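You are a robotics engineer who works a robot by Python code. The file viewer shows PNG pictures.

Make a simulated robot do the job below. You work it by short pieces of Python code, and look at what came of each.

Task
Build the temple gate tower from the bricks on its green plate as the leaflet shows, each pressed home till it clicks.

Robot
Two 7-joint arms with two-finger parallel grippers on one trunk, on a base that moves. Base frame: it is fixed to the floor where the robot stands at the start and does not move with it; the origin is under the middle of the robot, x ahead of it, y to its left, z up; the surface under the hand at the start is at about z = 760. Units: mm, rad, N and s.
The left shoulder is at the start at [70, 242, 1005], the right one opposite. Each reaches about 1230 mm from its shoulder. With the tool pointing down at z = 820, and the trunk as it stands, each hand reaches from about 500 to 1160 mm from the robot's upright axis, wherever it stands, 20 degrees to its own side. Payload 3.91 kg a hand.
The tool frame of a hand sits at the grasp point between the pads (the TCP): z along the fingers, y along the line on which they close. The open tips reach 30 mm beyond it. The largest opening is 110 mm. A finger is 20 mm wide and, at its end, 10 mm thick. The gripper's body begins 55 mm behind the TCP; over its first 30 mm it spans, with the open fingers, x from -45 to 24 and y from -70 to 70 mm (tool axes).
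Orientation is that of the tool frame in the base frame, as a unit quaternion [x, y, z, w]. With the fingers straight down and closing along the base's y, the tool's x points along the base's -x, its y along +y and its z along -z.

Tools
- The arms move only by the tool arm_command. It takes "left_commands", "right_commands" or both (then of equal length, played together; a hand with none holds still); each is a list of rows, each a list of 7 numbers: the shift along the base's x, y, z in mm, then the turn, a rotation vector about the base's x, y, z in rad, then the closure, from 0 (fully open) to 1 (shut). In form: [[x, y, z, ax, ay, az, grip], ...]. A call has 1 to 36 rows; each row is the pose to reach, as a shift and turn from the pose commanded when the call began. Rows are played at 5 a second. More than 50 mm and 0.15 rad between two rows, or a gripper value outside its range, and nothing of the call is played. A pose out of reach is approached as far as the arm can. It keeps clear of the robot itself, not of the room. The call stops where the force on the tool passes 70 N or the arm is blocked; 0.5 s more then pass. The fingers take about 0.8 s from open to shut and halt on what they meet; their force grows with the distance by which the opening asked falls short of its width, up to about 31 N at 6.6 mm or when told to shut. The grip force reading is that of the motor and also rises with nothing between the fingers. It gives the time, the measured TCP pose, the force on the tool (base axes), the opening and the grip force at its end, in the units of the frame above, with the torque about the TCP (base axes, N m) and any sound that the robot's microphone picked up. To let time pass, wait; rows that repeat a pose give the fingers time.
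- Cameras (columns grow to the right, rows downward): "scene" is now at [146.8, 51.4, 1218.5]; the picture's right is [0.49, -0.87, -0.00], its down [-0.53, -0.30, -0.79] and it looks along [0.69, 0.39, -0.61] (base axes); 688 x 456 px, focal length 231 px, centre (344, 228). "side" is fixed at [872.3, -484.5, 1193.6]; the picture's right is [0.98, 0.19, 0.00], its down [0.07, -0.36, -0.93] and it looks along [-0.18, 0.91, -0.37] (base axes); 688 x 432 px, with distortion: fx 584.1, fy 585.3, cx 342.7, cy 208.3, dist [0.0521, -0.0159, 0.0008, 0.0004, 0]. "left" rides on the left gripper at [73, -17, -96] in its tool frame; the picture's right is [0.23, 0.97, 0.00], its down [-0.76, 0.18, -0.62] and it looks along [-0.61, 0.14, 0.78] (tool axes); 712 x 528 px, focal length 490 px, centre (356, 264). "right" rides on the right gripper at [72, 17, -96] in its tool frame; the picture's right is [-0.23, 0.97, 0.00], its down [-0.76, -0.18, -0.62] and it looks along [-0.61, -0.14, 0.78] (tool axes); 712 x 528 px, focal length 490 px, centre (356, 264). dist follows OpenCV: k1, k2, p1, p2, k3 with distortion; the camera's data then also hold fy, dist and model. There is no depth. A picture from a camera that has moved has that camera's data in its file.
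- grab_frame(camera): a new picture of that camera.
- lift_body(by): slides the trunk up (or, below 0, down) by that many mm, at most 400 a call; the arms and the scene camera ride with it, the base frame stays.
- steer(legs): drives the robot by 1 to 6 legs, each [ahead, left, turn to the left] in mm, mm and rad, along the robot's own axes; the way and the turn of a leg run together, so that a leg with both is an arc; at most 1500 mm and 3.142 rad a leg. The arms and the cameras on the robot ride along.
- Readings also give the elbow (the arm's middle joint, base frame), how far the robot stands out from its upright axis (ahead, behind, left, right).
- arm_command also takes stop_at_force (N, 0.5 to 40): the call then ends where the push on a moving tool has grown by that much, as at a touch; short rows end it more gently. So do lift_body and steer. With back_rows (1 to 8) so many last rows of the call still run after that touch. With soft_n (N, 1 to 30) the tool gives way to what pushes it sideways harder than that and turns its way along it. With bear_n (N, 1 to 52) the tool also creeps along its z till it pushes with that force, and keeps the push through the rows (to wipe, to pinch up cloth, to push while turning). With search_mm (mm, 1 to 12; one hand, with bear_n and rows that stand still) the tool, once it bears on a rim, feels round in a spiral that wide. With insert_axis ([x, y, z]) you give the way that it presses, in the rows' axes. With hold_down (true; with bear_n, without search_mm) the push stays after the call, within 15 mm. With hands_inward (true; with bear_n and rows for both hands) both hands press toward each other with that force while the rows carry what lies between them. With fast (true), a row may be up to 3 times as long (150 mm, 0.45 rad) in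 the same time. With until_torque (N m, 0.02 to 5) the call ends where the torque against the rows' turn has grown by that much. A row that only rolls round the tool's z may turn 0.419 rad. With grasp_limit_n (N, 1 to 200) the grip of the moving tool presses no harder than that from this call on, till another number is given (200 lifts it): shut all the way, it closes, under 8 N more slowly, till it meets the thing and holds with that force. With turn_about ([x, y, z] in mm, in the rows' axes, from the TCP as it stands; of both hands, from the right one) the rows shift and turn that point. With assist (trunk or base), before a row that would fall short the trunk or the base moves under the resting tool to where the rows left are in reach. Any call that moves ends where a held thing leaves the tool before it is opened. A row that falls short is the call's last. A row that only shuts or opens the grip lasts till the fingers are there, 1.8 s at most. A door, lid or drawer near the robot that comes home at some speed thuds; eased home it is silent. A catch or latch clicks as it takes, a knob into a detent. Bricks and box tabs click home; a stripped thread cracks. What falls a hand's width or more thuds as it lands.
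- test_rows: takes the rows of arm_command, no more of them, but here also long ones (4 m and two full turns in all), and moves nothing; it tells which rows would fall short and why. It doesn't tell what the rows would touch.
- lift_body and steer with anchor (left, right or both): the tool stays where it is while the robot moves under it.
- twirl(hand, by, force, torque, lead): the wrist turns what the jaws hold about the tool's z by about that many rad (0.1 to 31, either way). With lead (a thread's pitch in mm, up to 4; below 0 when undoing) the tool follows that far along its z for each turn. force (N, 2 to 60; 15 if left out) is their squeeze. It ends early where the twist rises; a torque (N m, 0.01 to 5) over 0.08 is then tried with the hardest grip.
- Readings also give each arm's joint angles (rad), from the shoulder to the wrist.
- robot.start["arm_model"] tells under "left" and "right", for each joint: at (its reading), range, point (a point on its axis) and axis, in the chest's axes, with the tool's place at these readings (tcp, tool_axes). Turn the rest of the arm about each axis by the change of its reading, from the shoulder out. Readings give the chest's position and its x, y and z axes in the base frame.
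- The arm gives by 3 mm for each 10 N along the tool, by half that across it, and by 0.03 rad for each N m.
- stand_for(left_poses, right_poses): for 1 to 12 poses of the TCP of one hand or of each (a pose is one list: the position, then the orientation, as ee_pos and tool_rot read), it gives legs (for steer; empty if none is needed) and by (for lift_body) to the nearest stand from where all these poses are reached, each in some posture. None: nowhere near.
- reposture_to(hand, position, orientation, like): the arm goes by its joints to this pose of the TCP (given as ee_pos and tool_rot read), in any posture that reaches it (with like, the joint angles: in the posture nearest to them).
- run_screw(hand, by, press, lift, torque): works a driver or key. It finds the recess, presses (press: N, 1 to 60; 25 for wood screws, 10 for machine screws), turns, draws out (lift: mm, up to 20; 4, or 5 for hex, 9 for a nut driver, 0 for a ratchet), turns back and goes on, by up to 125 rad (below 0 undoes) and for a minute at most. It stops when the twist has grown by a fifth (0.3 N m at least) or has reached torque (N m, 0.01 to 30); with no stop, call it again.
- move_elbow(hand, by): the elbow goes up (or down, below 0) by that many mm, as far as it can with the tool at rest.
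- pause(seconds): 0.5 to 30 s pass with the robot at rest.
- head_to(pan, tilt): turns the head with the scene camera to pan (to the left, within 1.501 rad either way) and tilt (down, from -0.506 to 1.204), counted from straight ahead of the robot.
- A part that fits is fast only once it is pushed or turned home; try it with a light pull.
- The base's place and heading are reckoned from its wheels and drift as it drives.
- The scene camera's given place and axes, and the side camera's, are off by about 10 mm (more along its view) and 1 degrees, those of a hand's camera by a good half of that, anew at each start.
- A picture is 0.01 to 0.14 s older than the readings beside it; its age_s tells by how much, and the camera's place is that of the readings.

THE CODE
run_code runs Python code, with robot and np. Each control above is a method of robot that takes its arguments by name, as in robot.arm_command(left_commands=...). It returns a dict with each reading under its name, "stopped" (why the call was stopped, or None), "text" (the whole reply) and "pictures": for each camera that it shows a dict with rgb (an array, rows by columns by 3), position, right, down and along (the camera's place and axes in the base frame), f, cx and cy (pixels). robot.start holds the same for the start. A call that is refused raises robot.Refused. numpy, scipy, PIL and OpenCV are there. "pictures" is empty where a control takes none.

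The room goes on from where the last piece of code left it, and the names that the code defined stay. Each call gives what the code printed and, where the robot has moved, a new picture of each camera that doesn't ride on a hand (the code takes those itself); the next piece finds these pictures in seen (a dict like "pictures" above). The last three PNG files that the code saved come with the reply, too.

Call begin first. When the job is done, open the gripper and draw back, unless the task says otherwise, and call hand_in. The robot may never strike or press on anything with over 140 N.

Request:
begin()

```text
The code runs in /workdir/runs/start0.
time: 0.0
left_ee_pos: [537.9, 428.3, 1015.7]
left_tool_rot: [0.0, 1.0, 0.0, -0.001]
left_force: [0.0, -0.2, -0.5]
left_torque: [-0.01, 0.01, -0.02]
left_grip_width: 109.7
left_grip_force: 0.1
left_joint angles: [1.318, 1.323, -0.813, 2.211, 1.834, -2.011, 0.923]
left_elbow: [230.4, 759.8, 988.3]
right_ee_pos: [738.0, -59.6, 1024.4]
right_tool_rot: [0.001, 1.0, -0.001, 0.0]
right_force: [-0.2, 0.0, 0.2]
right_torque: [0.01, -0.02, -0.03]
right_grip_width: 110.1
right_grip_force: 0.0
right_joint angles: [1.639, 0.552, -1.243, 1.775, -1.442, 1.909, -1.888]
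right_elbow: [547.7, -498.9, 1048.0]
trunk travel left (down, up): [-450.0, 490.0]
robot x, y, heading: [-1.9, -0.7, -0.003]
stands out: [795.0, 270.0, 855.0, 583.0]
chest position: [8.1, 3.2, 1003.5]
chest axes: [[1.0, 0.0, -0.0085], [0.0, 1.0, -0.0026], [0.0085, 0.0026, 1.0]]
head pan, tilt: [0.508, 0.646]
at 0 s; pictures: scene, side
```

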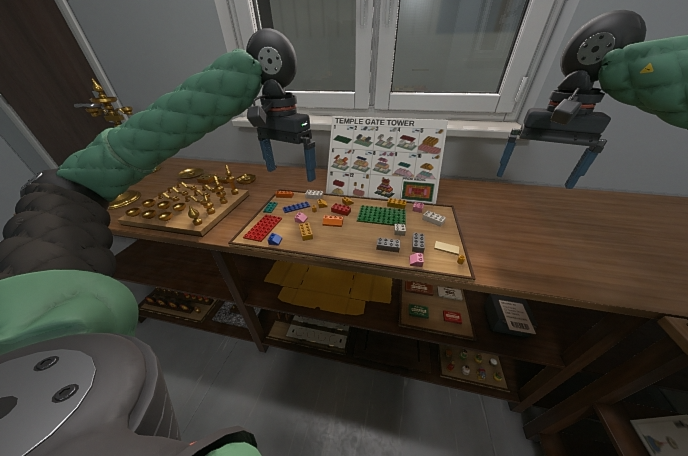

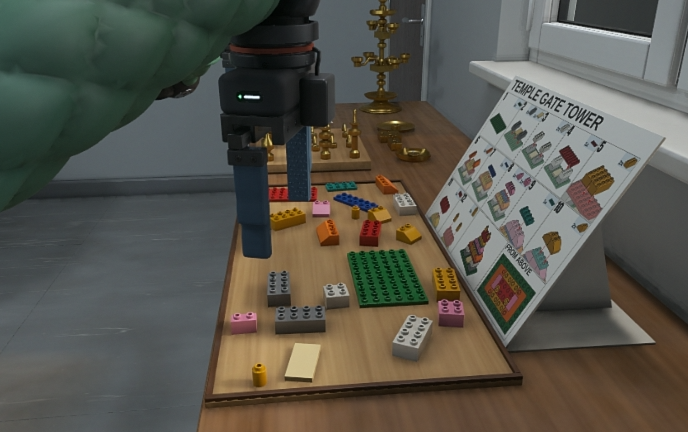

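```python
import json, os
from PIL import Image
print(os.getcwd())
for k,v in robot.start.items():
    if k not in('pictures',): print(k, v if k!='text' else '')
for k,p in robot.start['pictures'].items():
    print(k,{a:b for a,b in p.items() if a!='rgb'})
for c in ['left','right']:
    r=robot.grab_frame(camera=c)
    print(r['text'])
    p=r['pictures'][c]
    print({a:b for a,b in p.items() if a!='rgb'})
    Image.fromarray(p['rgb']).save(c+'.png')
```

```text
/workdir/runs/start0
stopped None
text 
time 0.0
left_ee_pos [537.9, 428.3, 1015.7]
left_tool_rot [0.0, 1.0, 0.0, -0.001]
left_force [0.0, -0.2, -0.5]
left_torque [-0.01, 0.01, -0.02]
left_grip_width 109.7
left_grip_force 0.1
left_joint angles [1.318, 1.323, -0.813, 2.211, 1.834, -2.011, 0.923]
left_elbow [230.4, 759.8, 988.3]
right_ee_pos [738.0, -59.6, 1024.4]
right_tool_rot [0.001, 1.0, -0.001, 0.0]
right_force [-0.2, 0.0, 0.2]
right_torque [0.01, -0.02, -0.03]
right_grip_width 110.1
right_grip_force 0.0
right_joint angles [1.639, 0.552, -1.243, 1.775, -1.442, 1.909, -1.888]
right_elbow [547.7, -498.9, 1048.0]
trunk travel left (down, up) [-450.0, 490.0]
robot x, y, heading [-1.9, -0.7, -0.003]
stands out [795.0, 270.0, 855.0, 583.0]
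chest position [8.1, 3.2, 1003.5]
chest axes [[1.0, 0.0, -0.0085], [0.0, 1.0, -0.0026], [0.0085, 0.0026, 1.0]]
head pan, tilt [0.508, 0.646]
arm_model {'left': {'at': [1.3172, 1.32226, -0.81367, 2.21063, 1.83417, -2.01062, 0.92293], 'range': [[-1.15192, 2.96706], [-0.40143, 2.56563], [-2.56563, 2.56563], [0.03491, 2.51327], [-2.86234, 2.86234], [-2.00713, 2.00713], [-3.00197, 3.00197]], 'point': [[61.4, 153.3, 1.7], [61.4, 239.9, 1.9], [100.1, 397.2, -7.4], [222.0, 757.5, -10.7], [334.1, 666.9, 67.5], [517.2, 421.4, 213.9], [518.1, 421.6, 158.9]], 'axis': [[0.0, -1.0, -0.0026], [0.2426, -0.0025, 0.9701], [-0.2386, -0.9694, 0.0572], [0.4696, -0.1667, -0.867], [-0.5394, 0.7232, -0.4312], [-0.7971, -0.6037, -0.0154], [-0.0159, -0.0045, 0.9999]], 'slides': [False, False, False, False, False, False, False], 'tcp': [520.3, 422.2, 23.9], 'tool_axes': [[-0.9999, -0.0002, -0.0159], [-0.0003, 1.0, 0.0045], [0.0159, 0.0045, -0.9999]]}, 'right': {'at': [1.63852, 0.55205, -1.24302, 1.7743, -1.44182, 1.90991, -1.88792], 'range': [[-1.15192, 2.96706], [-0.40143, 2.56563], [-2.56563, 2.56563], [0.03491, 2.51327], [-2.86234, 2.86234], [-2.00713, 2.00713], [-3.00197, 3.00197]], 'point': [[61.4, -158.4, 0.9], [61.4, -245.1, 0.6], [199.2, -330.2, 10.9], [538.0, -498.9, 48.4], [618.6, -369.0, 107.8], [716.8, -65.3, 223.5], [717.7, -65.1, 168.5]], 'axis': [[0.0, -1.0, -0.0026], [0.0762, 0.0026, -0.9971], [0.849, -0.5246, 0.0635], [-0.2405, -0.2766, 0.9304], [0.2891, 0.8946, 0.3407], [-0.9498, 0.3125, -0.0144], [0.0163, 0.0037, -0.9999]], 'slides': [False, False, False, False, False, False, False], 'tcp': [719.9, -64.6, 33.5], 'tool_axes': [[-0.9999, 0.0007, -0.0163], [0.0006, 1.0, 0.0037], [0.0163, 0.0037, -0.9999]]}}
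scene {'position': array([ 146.8,   51.4, 1218.5]), 'right': array([ 0.487 , -0.8734, -0.0019]), 'down': array([-0.5323, -0.2951, -0.7935]), 'along': array([ 0.6924,  0.3874, -0.6086]), 'f': 231.1, 'cx': 344.0, 'cy': 228.0, 'age_s': 0.028}
right {'position': array([ 665. ,  -42.5, 1122.6]), 'right': array([ 0.227 ,  0.9739, -0.0021]), 'down': array([ 0.7625, -0.1764,  0.6225]), 'along': array([ 0.6059, -0.143 , -0.7827]), 'f': 490.0, 'cx': 356.0, 'cy': 264.0, 'age_s': 0.033}
left {'position': array([ 464.9,  411.9, 1112.4]), 'right': array([-0.2259,  0.9742, -0.0014]), 'down': array([0.7629, 0.1778, 0.6216]), 'along': array([ 0.6057,  0.1394, -0.7833]), 'f': 490.0, 'cx': 356.0, 'cy': 264.0, 'age_s': 0.037}
side {'position': array([ 872.3, -484.5, 1193.6]), 'right': array([0.9814, 0.1919, 0.    ]), 'down': array([ 0.0712, -0.364 , -0.9287]), 'along': array([-0.1782,  0.9114, -0.3709]), 'f': 584.1, 'cx': 342.7, 'cy': 208.3, 'fy': 585.3, 'dist': array([ 0.0521, -0.0159,  0.0008,  0.0004,  0.    ]), 'model': 'radial', 'age_s': 0.038}
taken
{'position': array([ 464.9,  411.9, 1112.4]), 'right': array([-0.2259,  0.9742, -0.0014]), 'down': array([0.7629, 0.1778, 0.6216]), 'along': array([ 0.6057,  0.1394, -0.7833]), 'f': 490.0, 'cx': 356.0, 'cy': 264.0, 'age_s': 0.037}
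taken
{'position': array([ 665. ,  -42.5, 1122.6]), 'right': array([ 0.227 ,  0.9739, -0.0021]), 'down': array([ 0.7625, -0.1764,  0.6225]), 'along': array([ 0.6059, -0.143 , -0.7827]), 'f': 490.0, 'cx': 356.0, 'cy': 264.0, 'age_s': 0.033}
at 0 s; pictures: left.png, right.png
```

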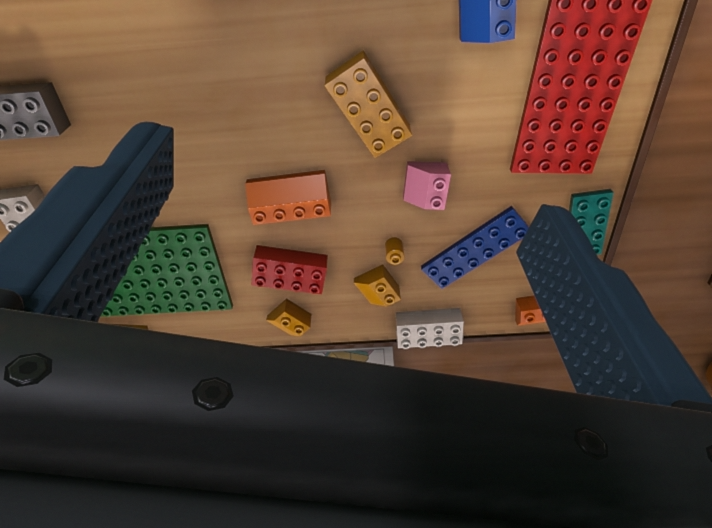

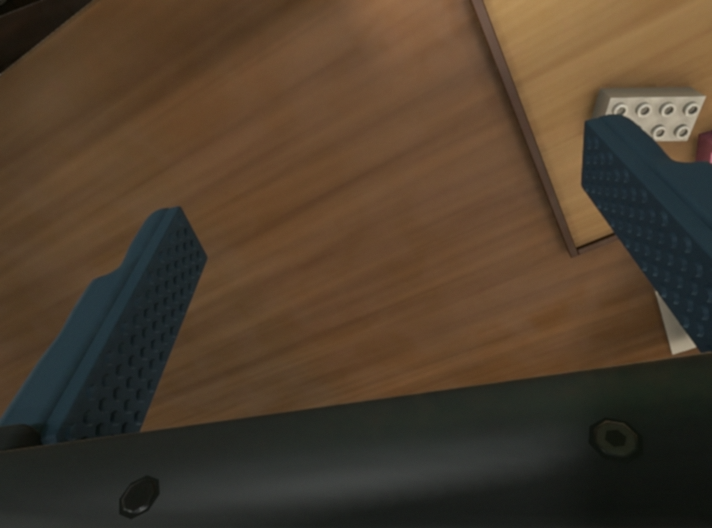

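```python
import cv2
from scipy.spatial.transform import Rotation as Rot
np.set_printoptions(precision=3, suppress=True, linewidth=150)
def ray(p,u,v):
    if 'dist' in p:
        K=np.array([[p['f'],0,p['cx']],[0,p['fy'],p['cy']],[0,0,1]])
        x,y=cv2.undistortPoints(np.array([[[u,v]]],float),K,np.array(p['dist']))[0,0]
    else:
        x=(u-p['cx'])/p['f']; y=(v-p['cy'])/p['f']
    d=np.array(p['along'])+x*np.array(p['right'])+y*np.array(p['down'])
    return np.array(p['position'],float), d/np.linalg.norm(d)
def onz(p,u,v,z):
    o,d=ray(p,u,v); return o+d*(z-o[2])/d[2]
def tri(obs):
    A=np.zeros((3,3));b=np.zeros(3)
    for p,u,v in obs:
        o,d=ray(p,u,v);M=np.eye(3)-np.outer(d,d);A+=M;b+=M@o
    X=np.linalg.solve(A,b)
    e=[np.linalg.norm(np.cross(X-ray(p,u,v)[0],ray(p,u,v)[1])) for p,u,v in obs]
    return X,np.array(e)
def proj(p,X):
    X=np.atleast_2d(X)-np.array(p['position'])
    z=X@np.array(p['along']);x=X@np.array(p['right'])/z;y=X@np.array(p['down'])/z
    if 'dist' in p:
        k1,k2,p1,p2,k3=p['dist'];r2=x*x+y*y;s=1+k1*r2+k2*r2*r2+k3*r2**3
        xd=x*s+2*p1*x*y+p2*(r2+2*x*x);yd=y*s+p1*(r2+2*y*y)+2*p2*x*y
        return np.stack([xd*p['f']+p['cx'],yd*p['fy']+p['cy']],1)
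    return np.stack([x*p['f']+p['cx'],y*p['f']+p['cy']],1)
S=robot.start['pictures']
for n,a,b in [('TL',(333,117),(515,77)),('TR',(447,120),(664,137)),('BR',(437,207),(507,348)),('BL',(327,197),(426,214)),
  ('tray near right',(473,279),(205,398)),('tray far right',(454,206),(522,379)),('plate near right',(404,224),(358,306)),('plate near left',(357,221),(348,252))]:
    print(n,tri([(S['scene'],*a),(S['side'],*b)]))
Image.fromarray(S['scene']['rgb']).crop((220,100,490,290)).resize((1080,760),Image.LANCZOS).save('a.png')
Image.fromarray(S['side']['rgb']).crop((190,60,688,420)).resize((1245,900),Image.LANCZOS).save('b.png')
```

```text
TL (array([ 964.069,  555.995, 1024.369]), array([6.685, 6.685]))
TR (array([1082.378,  162.044, 1030.55 ]), array([4.781, 4.781]))
BR (array([943.42 , 111.328, 776.715]), array([14.855, 14.855]))
BL (array([825.506, 511.731, 770.515]), array([18.167, 18.167]))
tray near right (array([631.294, -34.448, 780.035]), array([10.849, 10.849]))
tray far right (array([957.141,  55.785, 783.811]), array([9.243, 9.243]))
plate near right (array([761.023, 176.571, 782.182]), array([5.076, 5.076]))
plate near left (array([716.643, 323.648, 779.477]), array([12.363, 12.363]))
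at 0 s; pictures: a.png, b.png
```

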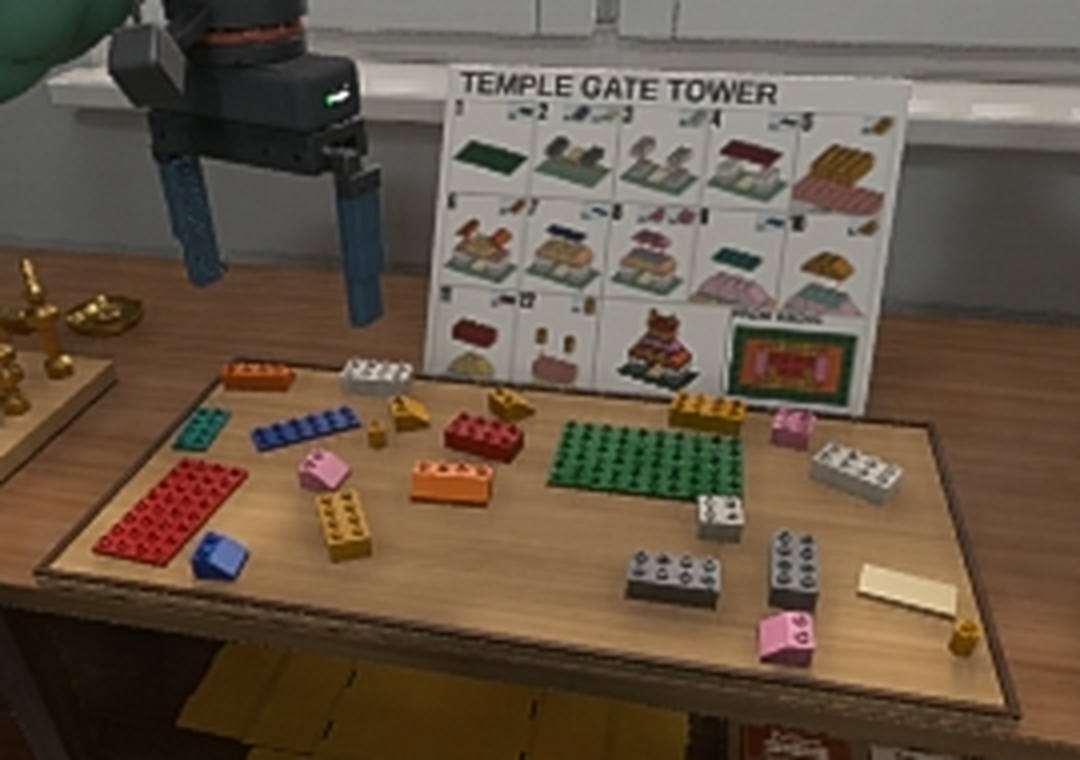

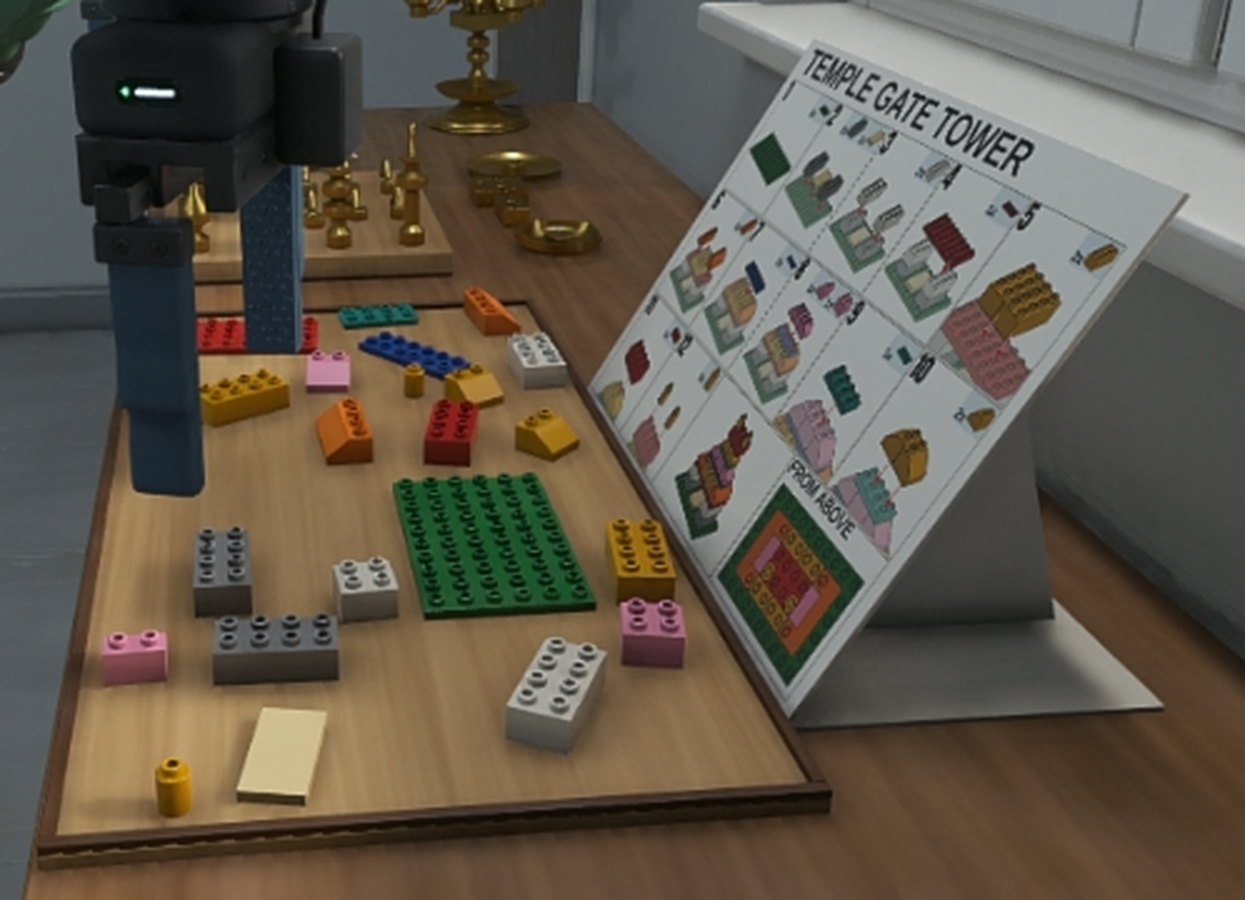

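```python
ST={'r':robot.start}
GRIP={'left':0.0,'right':0.0}
def upd(r):
    if 'left_ee_pos' in r: ST['r']=r
    return r
def pose(h):
    r=ST['r']; return np.array(r[h+'_ee_pos'],float), Rot.from_quat(r[h+'_tool_rot']).as_matrix()
def brief(r,h):
    print('t',r.get('time'),h,'pos',r[h+'_ee_pos'],'q',r[h+'_tool_rot'],'F',r[h+'_force'],'T',r[h+'_torque'],'w',r[h+'_grip_width'],'gf',r[h+'_grip_force'],'stop',r['stopped'], {k:v for k,v in r.items() if 'sound' in k or 'heard' in k})
def rows_to(h,P,R,grip=None,step=40,astep=0.12,nmin=1):
    p0,R0=pose(h)
    d=np.array(P,float)-p0
    rv=Rot.from_matrix(R@R0.T).as_rotvec() if R is not None else np.zeros(3)
    n=int(max(nmin,np.ceil(np.linalg.norm(d)/step),np.ceil(np.linalg.norm(rv)/astep)))
    g=GRIP[h] if grip is None else grip
    return [[*map(float,d*(i+1)/n),*map(float,rv*(i+1)/n),float(g)] for i in range(n)]
def cmd(h,rows,**kw):
    r=robot.arm_command(**{h+'_commands':rows},**kw); upd(r); GRIP[h]=rows[-1][6]; return r
def move(h,P,R=None,grip=None,step=40,astep=0.12,nmin=1,quiet=False,**kw):
    rows=rows_to(h,P,R,grip,step,astep,nmin)
    r=cmd(h,rows,**kw)
    if not quiet: brief(r,h)
    return r
CAMT={}
for h in ['left','right']:
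    p=S[h];P,R=pose(h)
    Rc=np.stack([p['right'],p['down'],p['along']],1)
    U,_,Vt=np.linalg.svd(R.T@Rc)
    CAMT[h]=(R.T@(p['position']-P),U@Vt); print(h,CAMT[h])
def look_pose(h,target,vdir,rightdir,dist,uv=(356,150)):
    # tool pose such that pixel uv looks along vdir at target from dist
    vdir=np.array(vdir,float);vdir/=np.linalg.norm(vdir)
    rd=np.array(rightdir,float);rd-=vdir*(rd@vdir);rd/=np.linalg.norm(rd)
    W=np.stack([rd,np.cross(vdir,rd),vdir],1)
    c=np.array([(uv[0]-356)/490,(uv[1]-264)/490,1]);c/=np.linalg.norm(c)
    x=np.array([1.,0,0]);x-=c*(x@c);x/=np.linalg.norm(x)
    C=np.stack([x,np.cross(c,x),c],1)
    Rc=W@C.T
    R=Rc@CAMT[h][1].T
    return np.array(target)-vdir*dist-R@CAMT[h][0],R
def grab(h):
    r=robot.grab_frame(camera=h); return r['pictures'][h]
LC=np.array([954,335,900.]);LN=np.array([0.83,0.25,-0.5]);LX=np.array([-0.29,0.957,0]);LU=np.array([0.47,0.16,0.866])
P,R=look_pose('left',LC,LN,LX,380)
print(P,R)
rows=rows_to('left',P,R)
print(robot.test_rows(left_commands=rows)['text'])
```

```text
left (array([ 73.193, -16.4  , -96.554]), array([[ 0.226, -0.762, -0.607],
       [ 0.974,  0.178,  0.139],
       [ 0.002, -0.623,  0.782]]))
right (array([ 73.034,  16.758, -98.234]), array([[-0.225, -0.763, -0.606],
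       [ 0.974, -0.176, -0.14 ],
       [ 0.   , -0.622,  0.783]]))
[ 750.525  273.335 1052.934] [[-0.833 -0.104  0.543]
 [-0.016  0.986  0.165]
 [-0.553  0.129 -0.823]]
every row is in reach
at 0 s; pictures: scene, side
```

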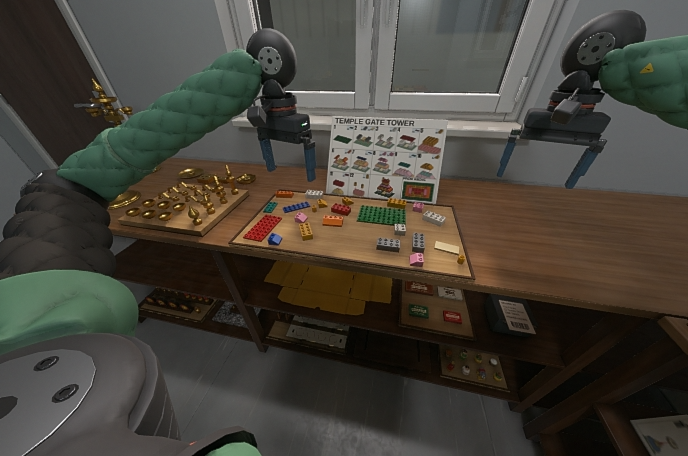

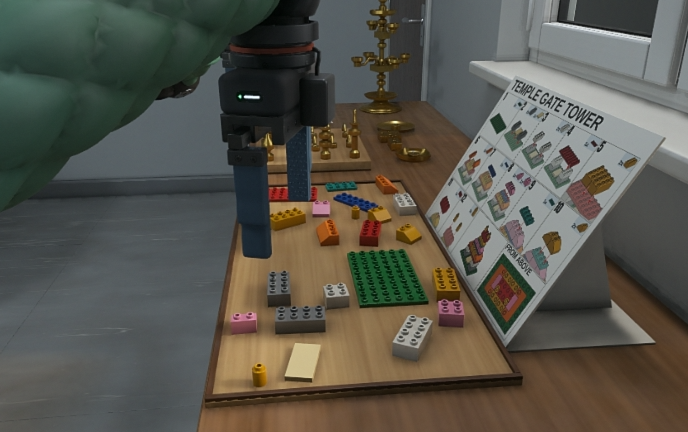

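```python
r=move('left',P,R)
print(r.keys()); print(r['text'])
p=grab('left'); LP=[p]
def sv(p,name,scale=1,crop=None,rot=True):
    im=Image.fromarray(p['rgb'] if isinstance(p,dict) else p)
    if crop: im=im.crop(crop)
    if scale!=1: im=im.resize((int(im.width*scale),int(im.height*scale)),Image.LANCZOS)
    if rot: im=im.rotate(180)
    im.save(name)
sv(p,'a.png',2)
```

```text
t 2.6 left pos [750.4, 270.8, 1053.9] q [-0.034, 0.955, 0.076, 0.285] F [0.5, -0.5, 0.5] T [0.01, 0.0, 0.0] w 109.7 gf 0.1 stop None {}
dict_keys(['stopped', 'text', 'time', 'left_ee_pos', 'left_tool_rot', 'left_force', 'left_torque', 'left_grip_width', 'left_grip_force', 'left_joint angles', 'left_elbow', 'right_ee_pos', 'right_tool_rot', 'right_force', 'right_torque', 'right_grip_width', 'right_grip_force', 'right_joint angles', 'right_elbow', "left joints allow a turn about the tool's z of", 'trunk travel left (down, up)', 'robot x, y, heading', 'stands out', 'chest position', 'chest axes', 'head pan, tilt', 'pictures'])
time: 2.6
left_ee_pos: [750.4, 270.8, 1053.9]
left_tool_rot: [-0.034, 0.955, 0.076, 0.285]
left_force: [0.5, -0.5, 0.5]
left_torque: [0.01, 0.0, 0.0]
left_grip_width: 109.7
left_grip_force: 0.1
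left_joint angles: [1.637, 0.927, -1.203, 2.047, 1.185, -1.798, 1.059]
left_elbow: [419.3, 653.5, 1039.5]
right_ee_pos: [738.3, -59.7, 1024.6]
right_tool_rot: [0.001, 1.0, -0.001, -0.001]
right_force: [0.4, 1.1, 0.3]
right_torque: [0.01, -0.03, -0.03]
right_grip_width: 110.1
right_grip_force: 0.1
right_joint angles: [1.648, 0.55, -1.246, 1.773, -1.435, 1.911, -1.885]
right_elbow: [545.3, -496.7, 1048.4]
left joints allow a turn about the tool's z of: [4.014, -2.094]
trunk travel left (down, up): [-450.0, 490.0]
robot x, y, heading: [-1.9, -0.7, -0.003]
stands out: [795.0, 270.0, 746.0, 583.0]
chest position: [9.2, 1.6, 1000.7]
chest axes: [[1.0, -0.0001, -0.0099], [0.0001, 1.0, -0.0015], [0.0099, 0.0015, 1.0]]
head pan, tilt: [0.508, 0.646]
at 3 s; pictures: scene, side, a.png
```

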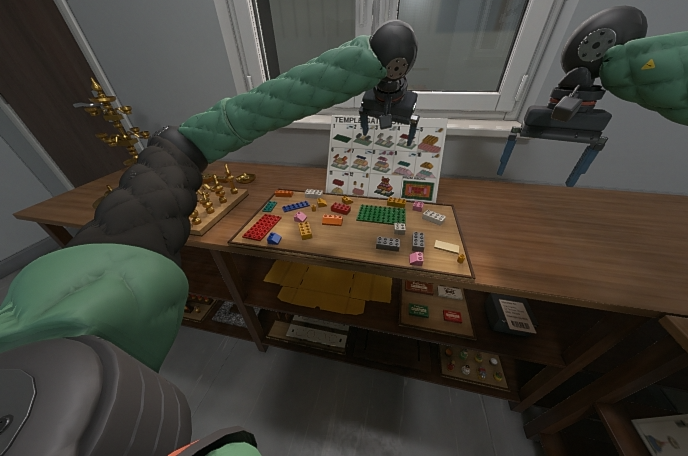

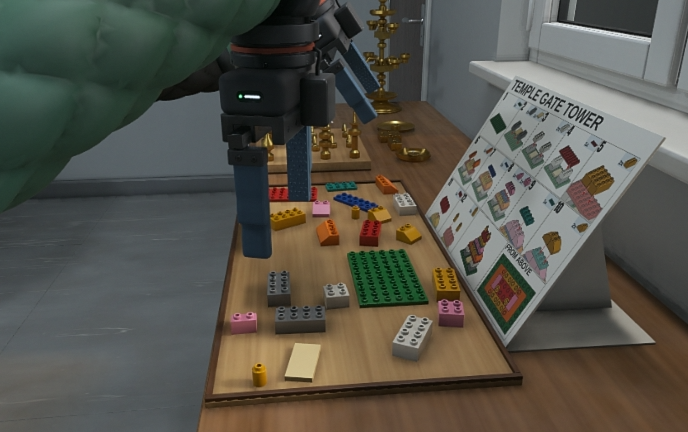

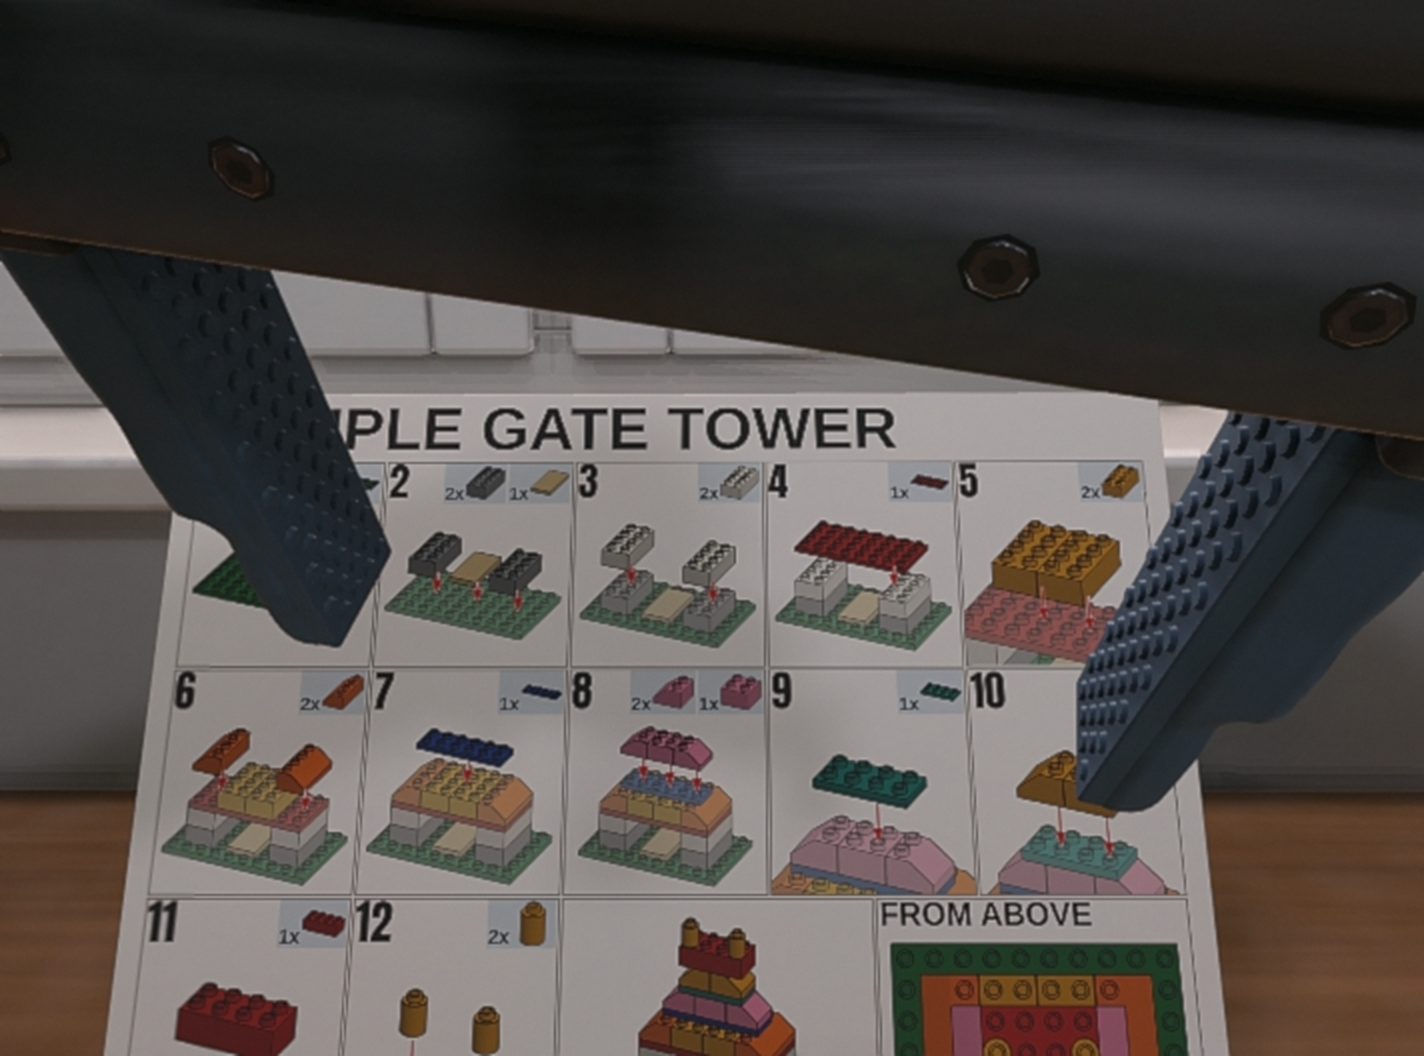

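```python
def shot(a,b,dist=235,uv=(356,190)):
    P,R=look_pose('left',LC+LX*a+LU*b,LN,LX,dist,uv)
    r=move('left',P,R,quiet=True)
    if r['stopped']: print(r['stopped'])
    p=grab('left');LP.append(p);return p
for i,(a,b) in enumerate([(120,65),(0,65),(-120,65)]):
    p=shot(a,b)
    sv(p,f'{"abc"[i]}.png',2.5,crop=(100,0,620,380))
```

```text
at 8 s; pictures: scene, side, a.png, b.png, c.png
```

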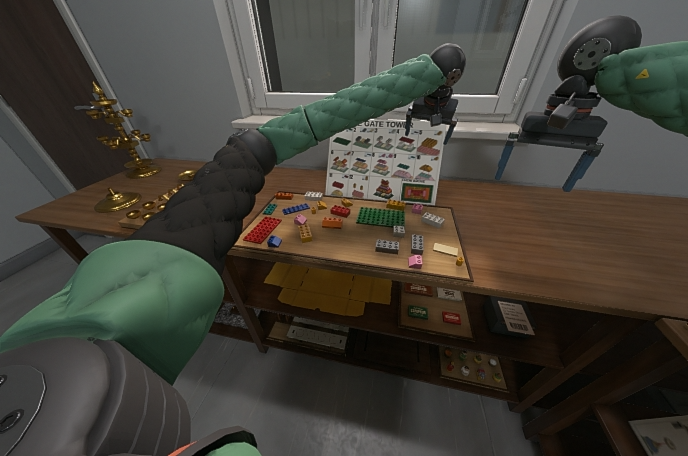

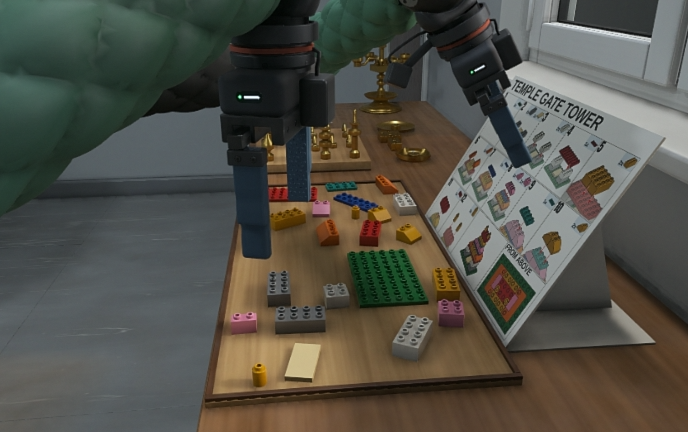

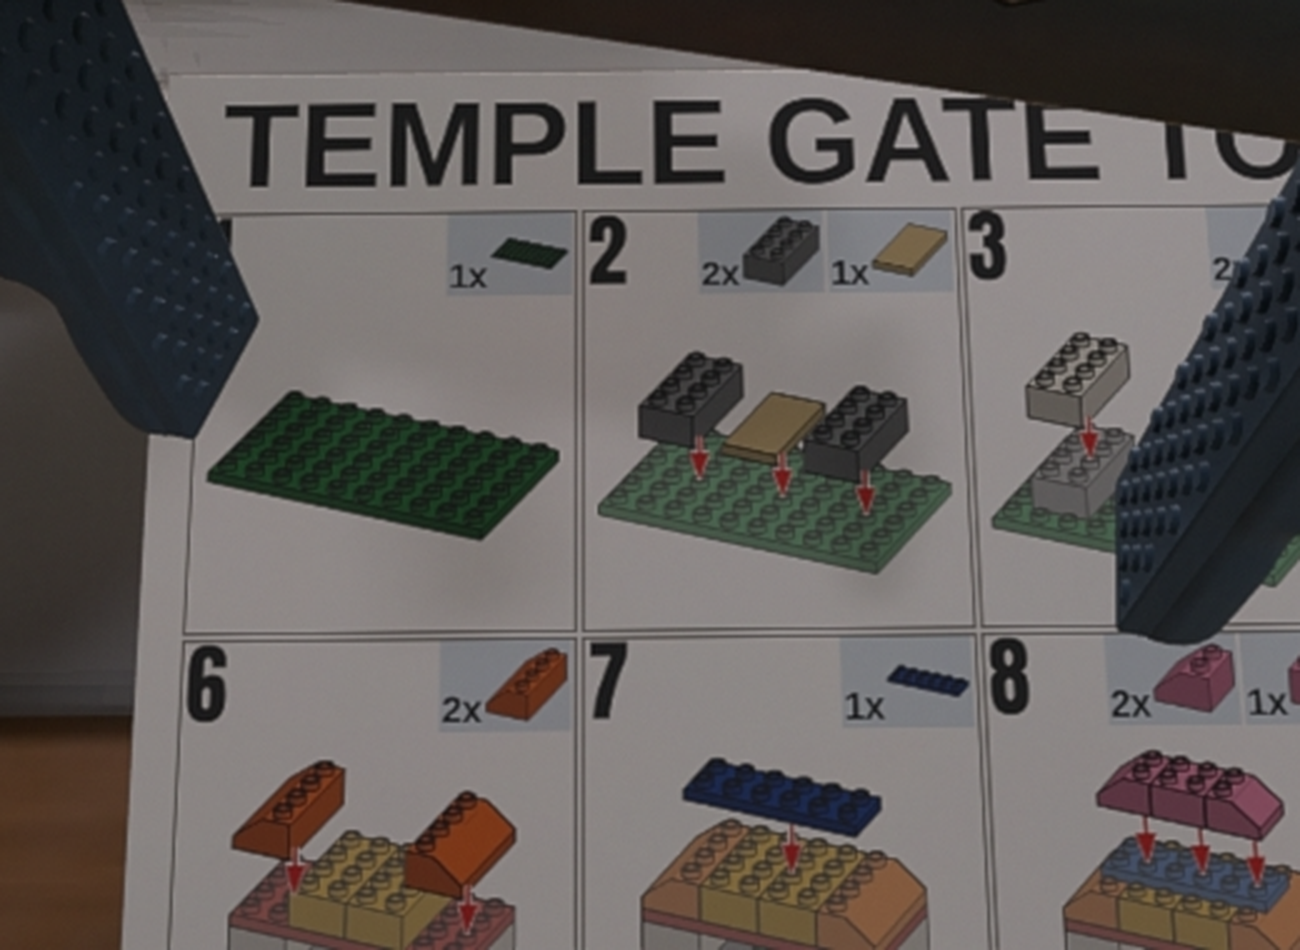

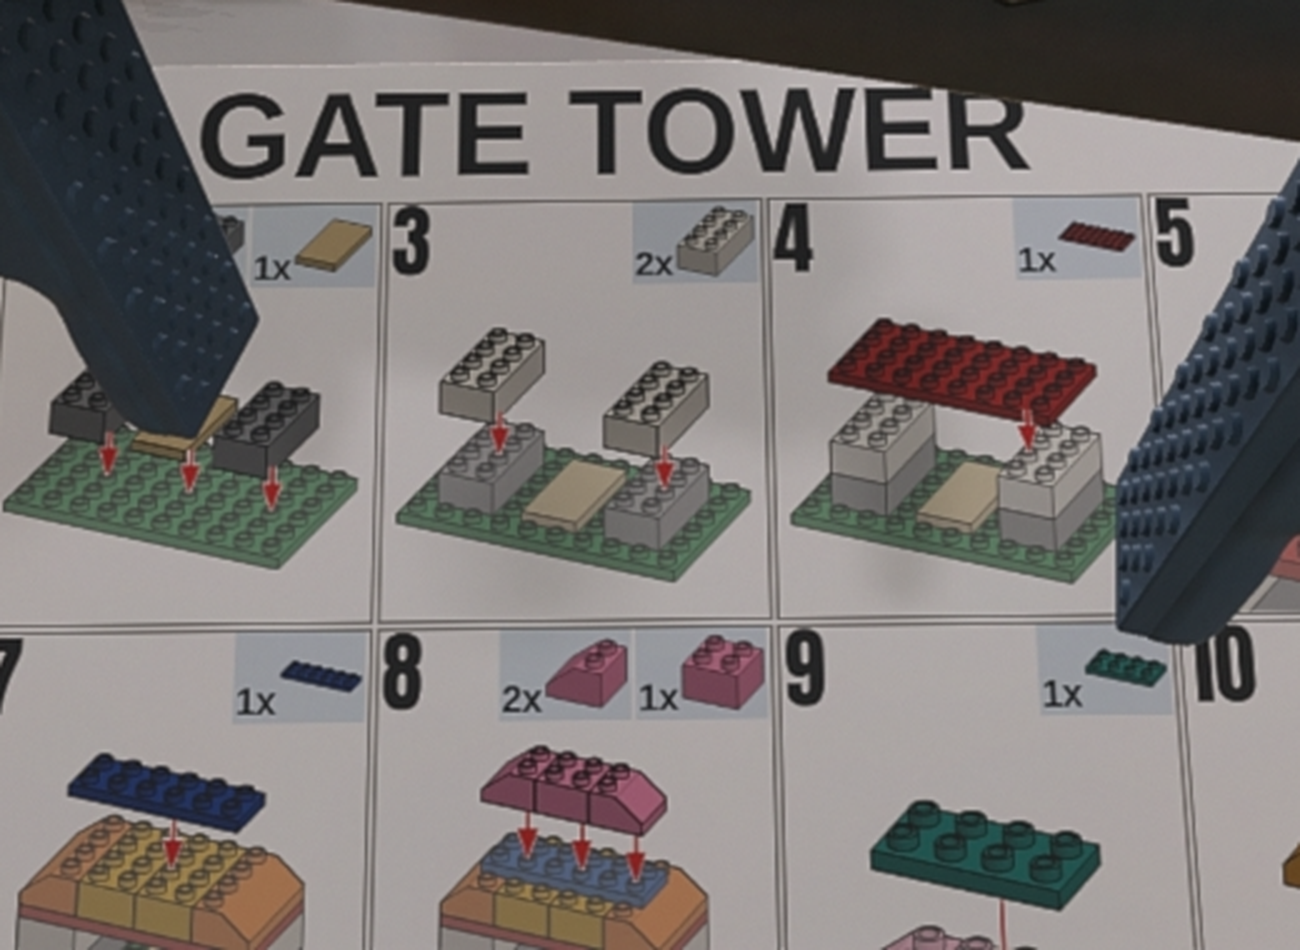

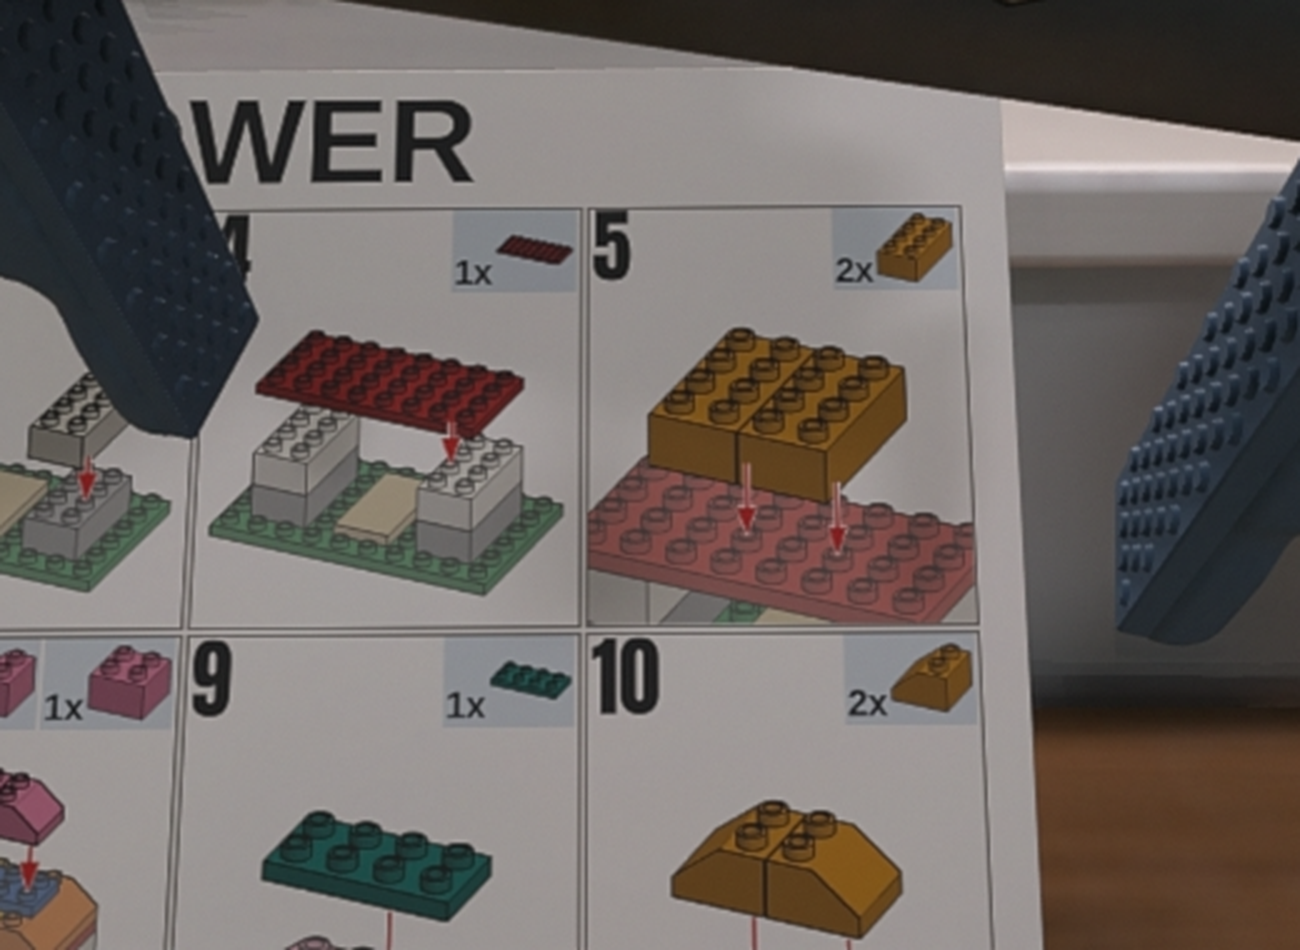

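```python
for i,(a,b) in enumerate([(-125,-70),(0,-70),(125,-70)]):
    p=shot(a,b,245)
    sv(p,f'{"abc"[i]}.png',2.5,crop=(100,0,620,380))
```

```text
at 11 s; pictures: scene, side, a.png, b.png, c.png
```

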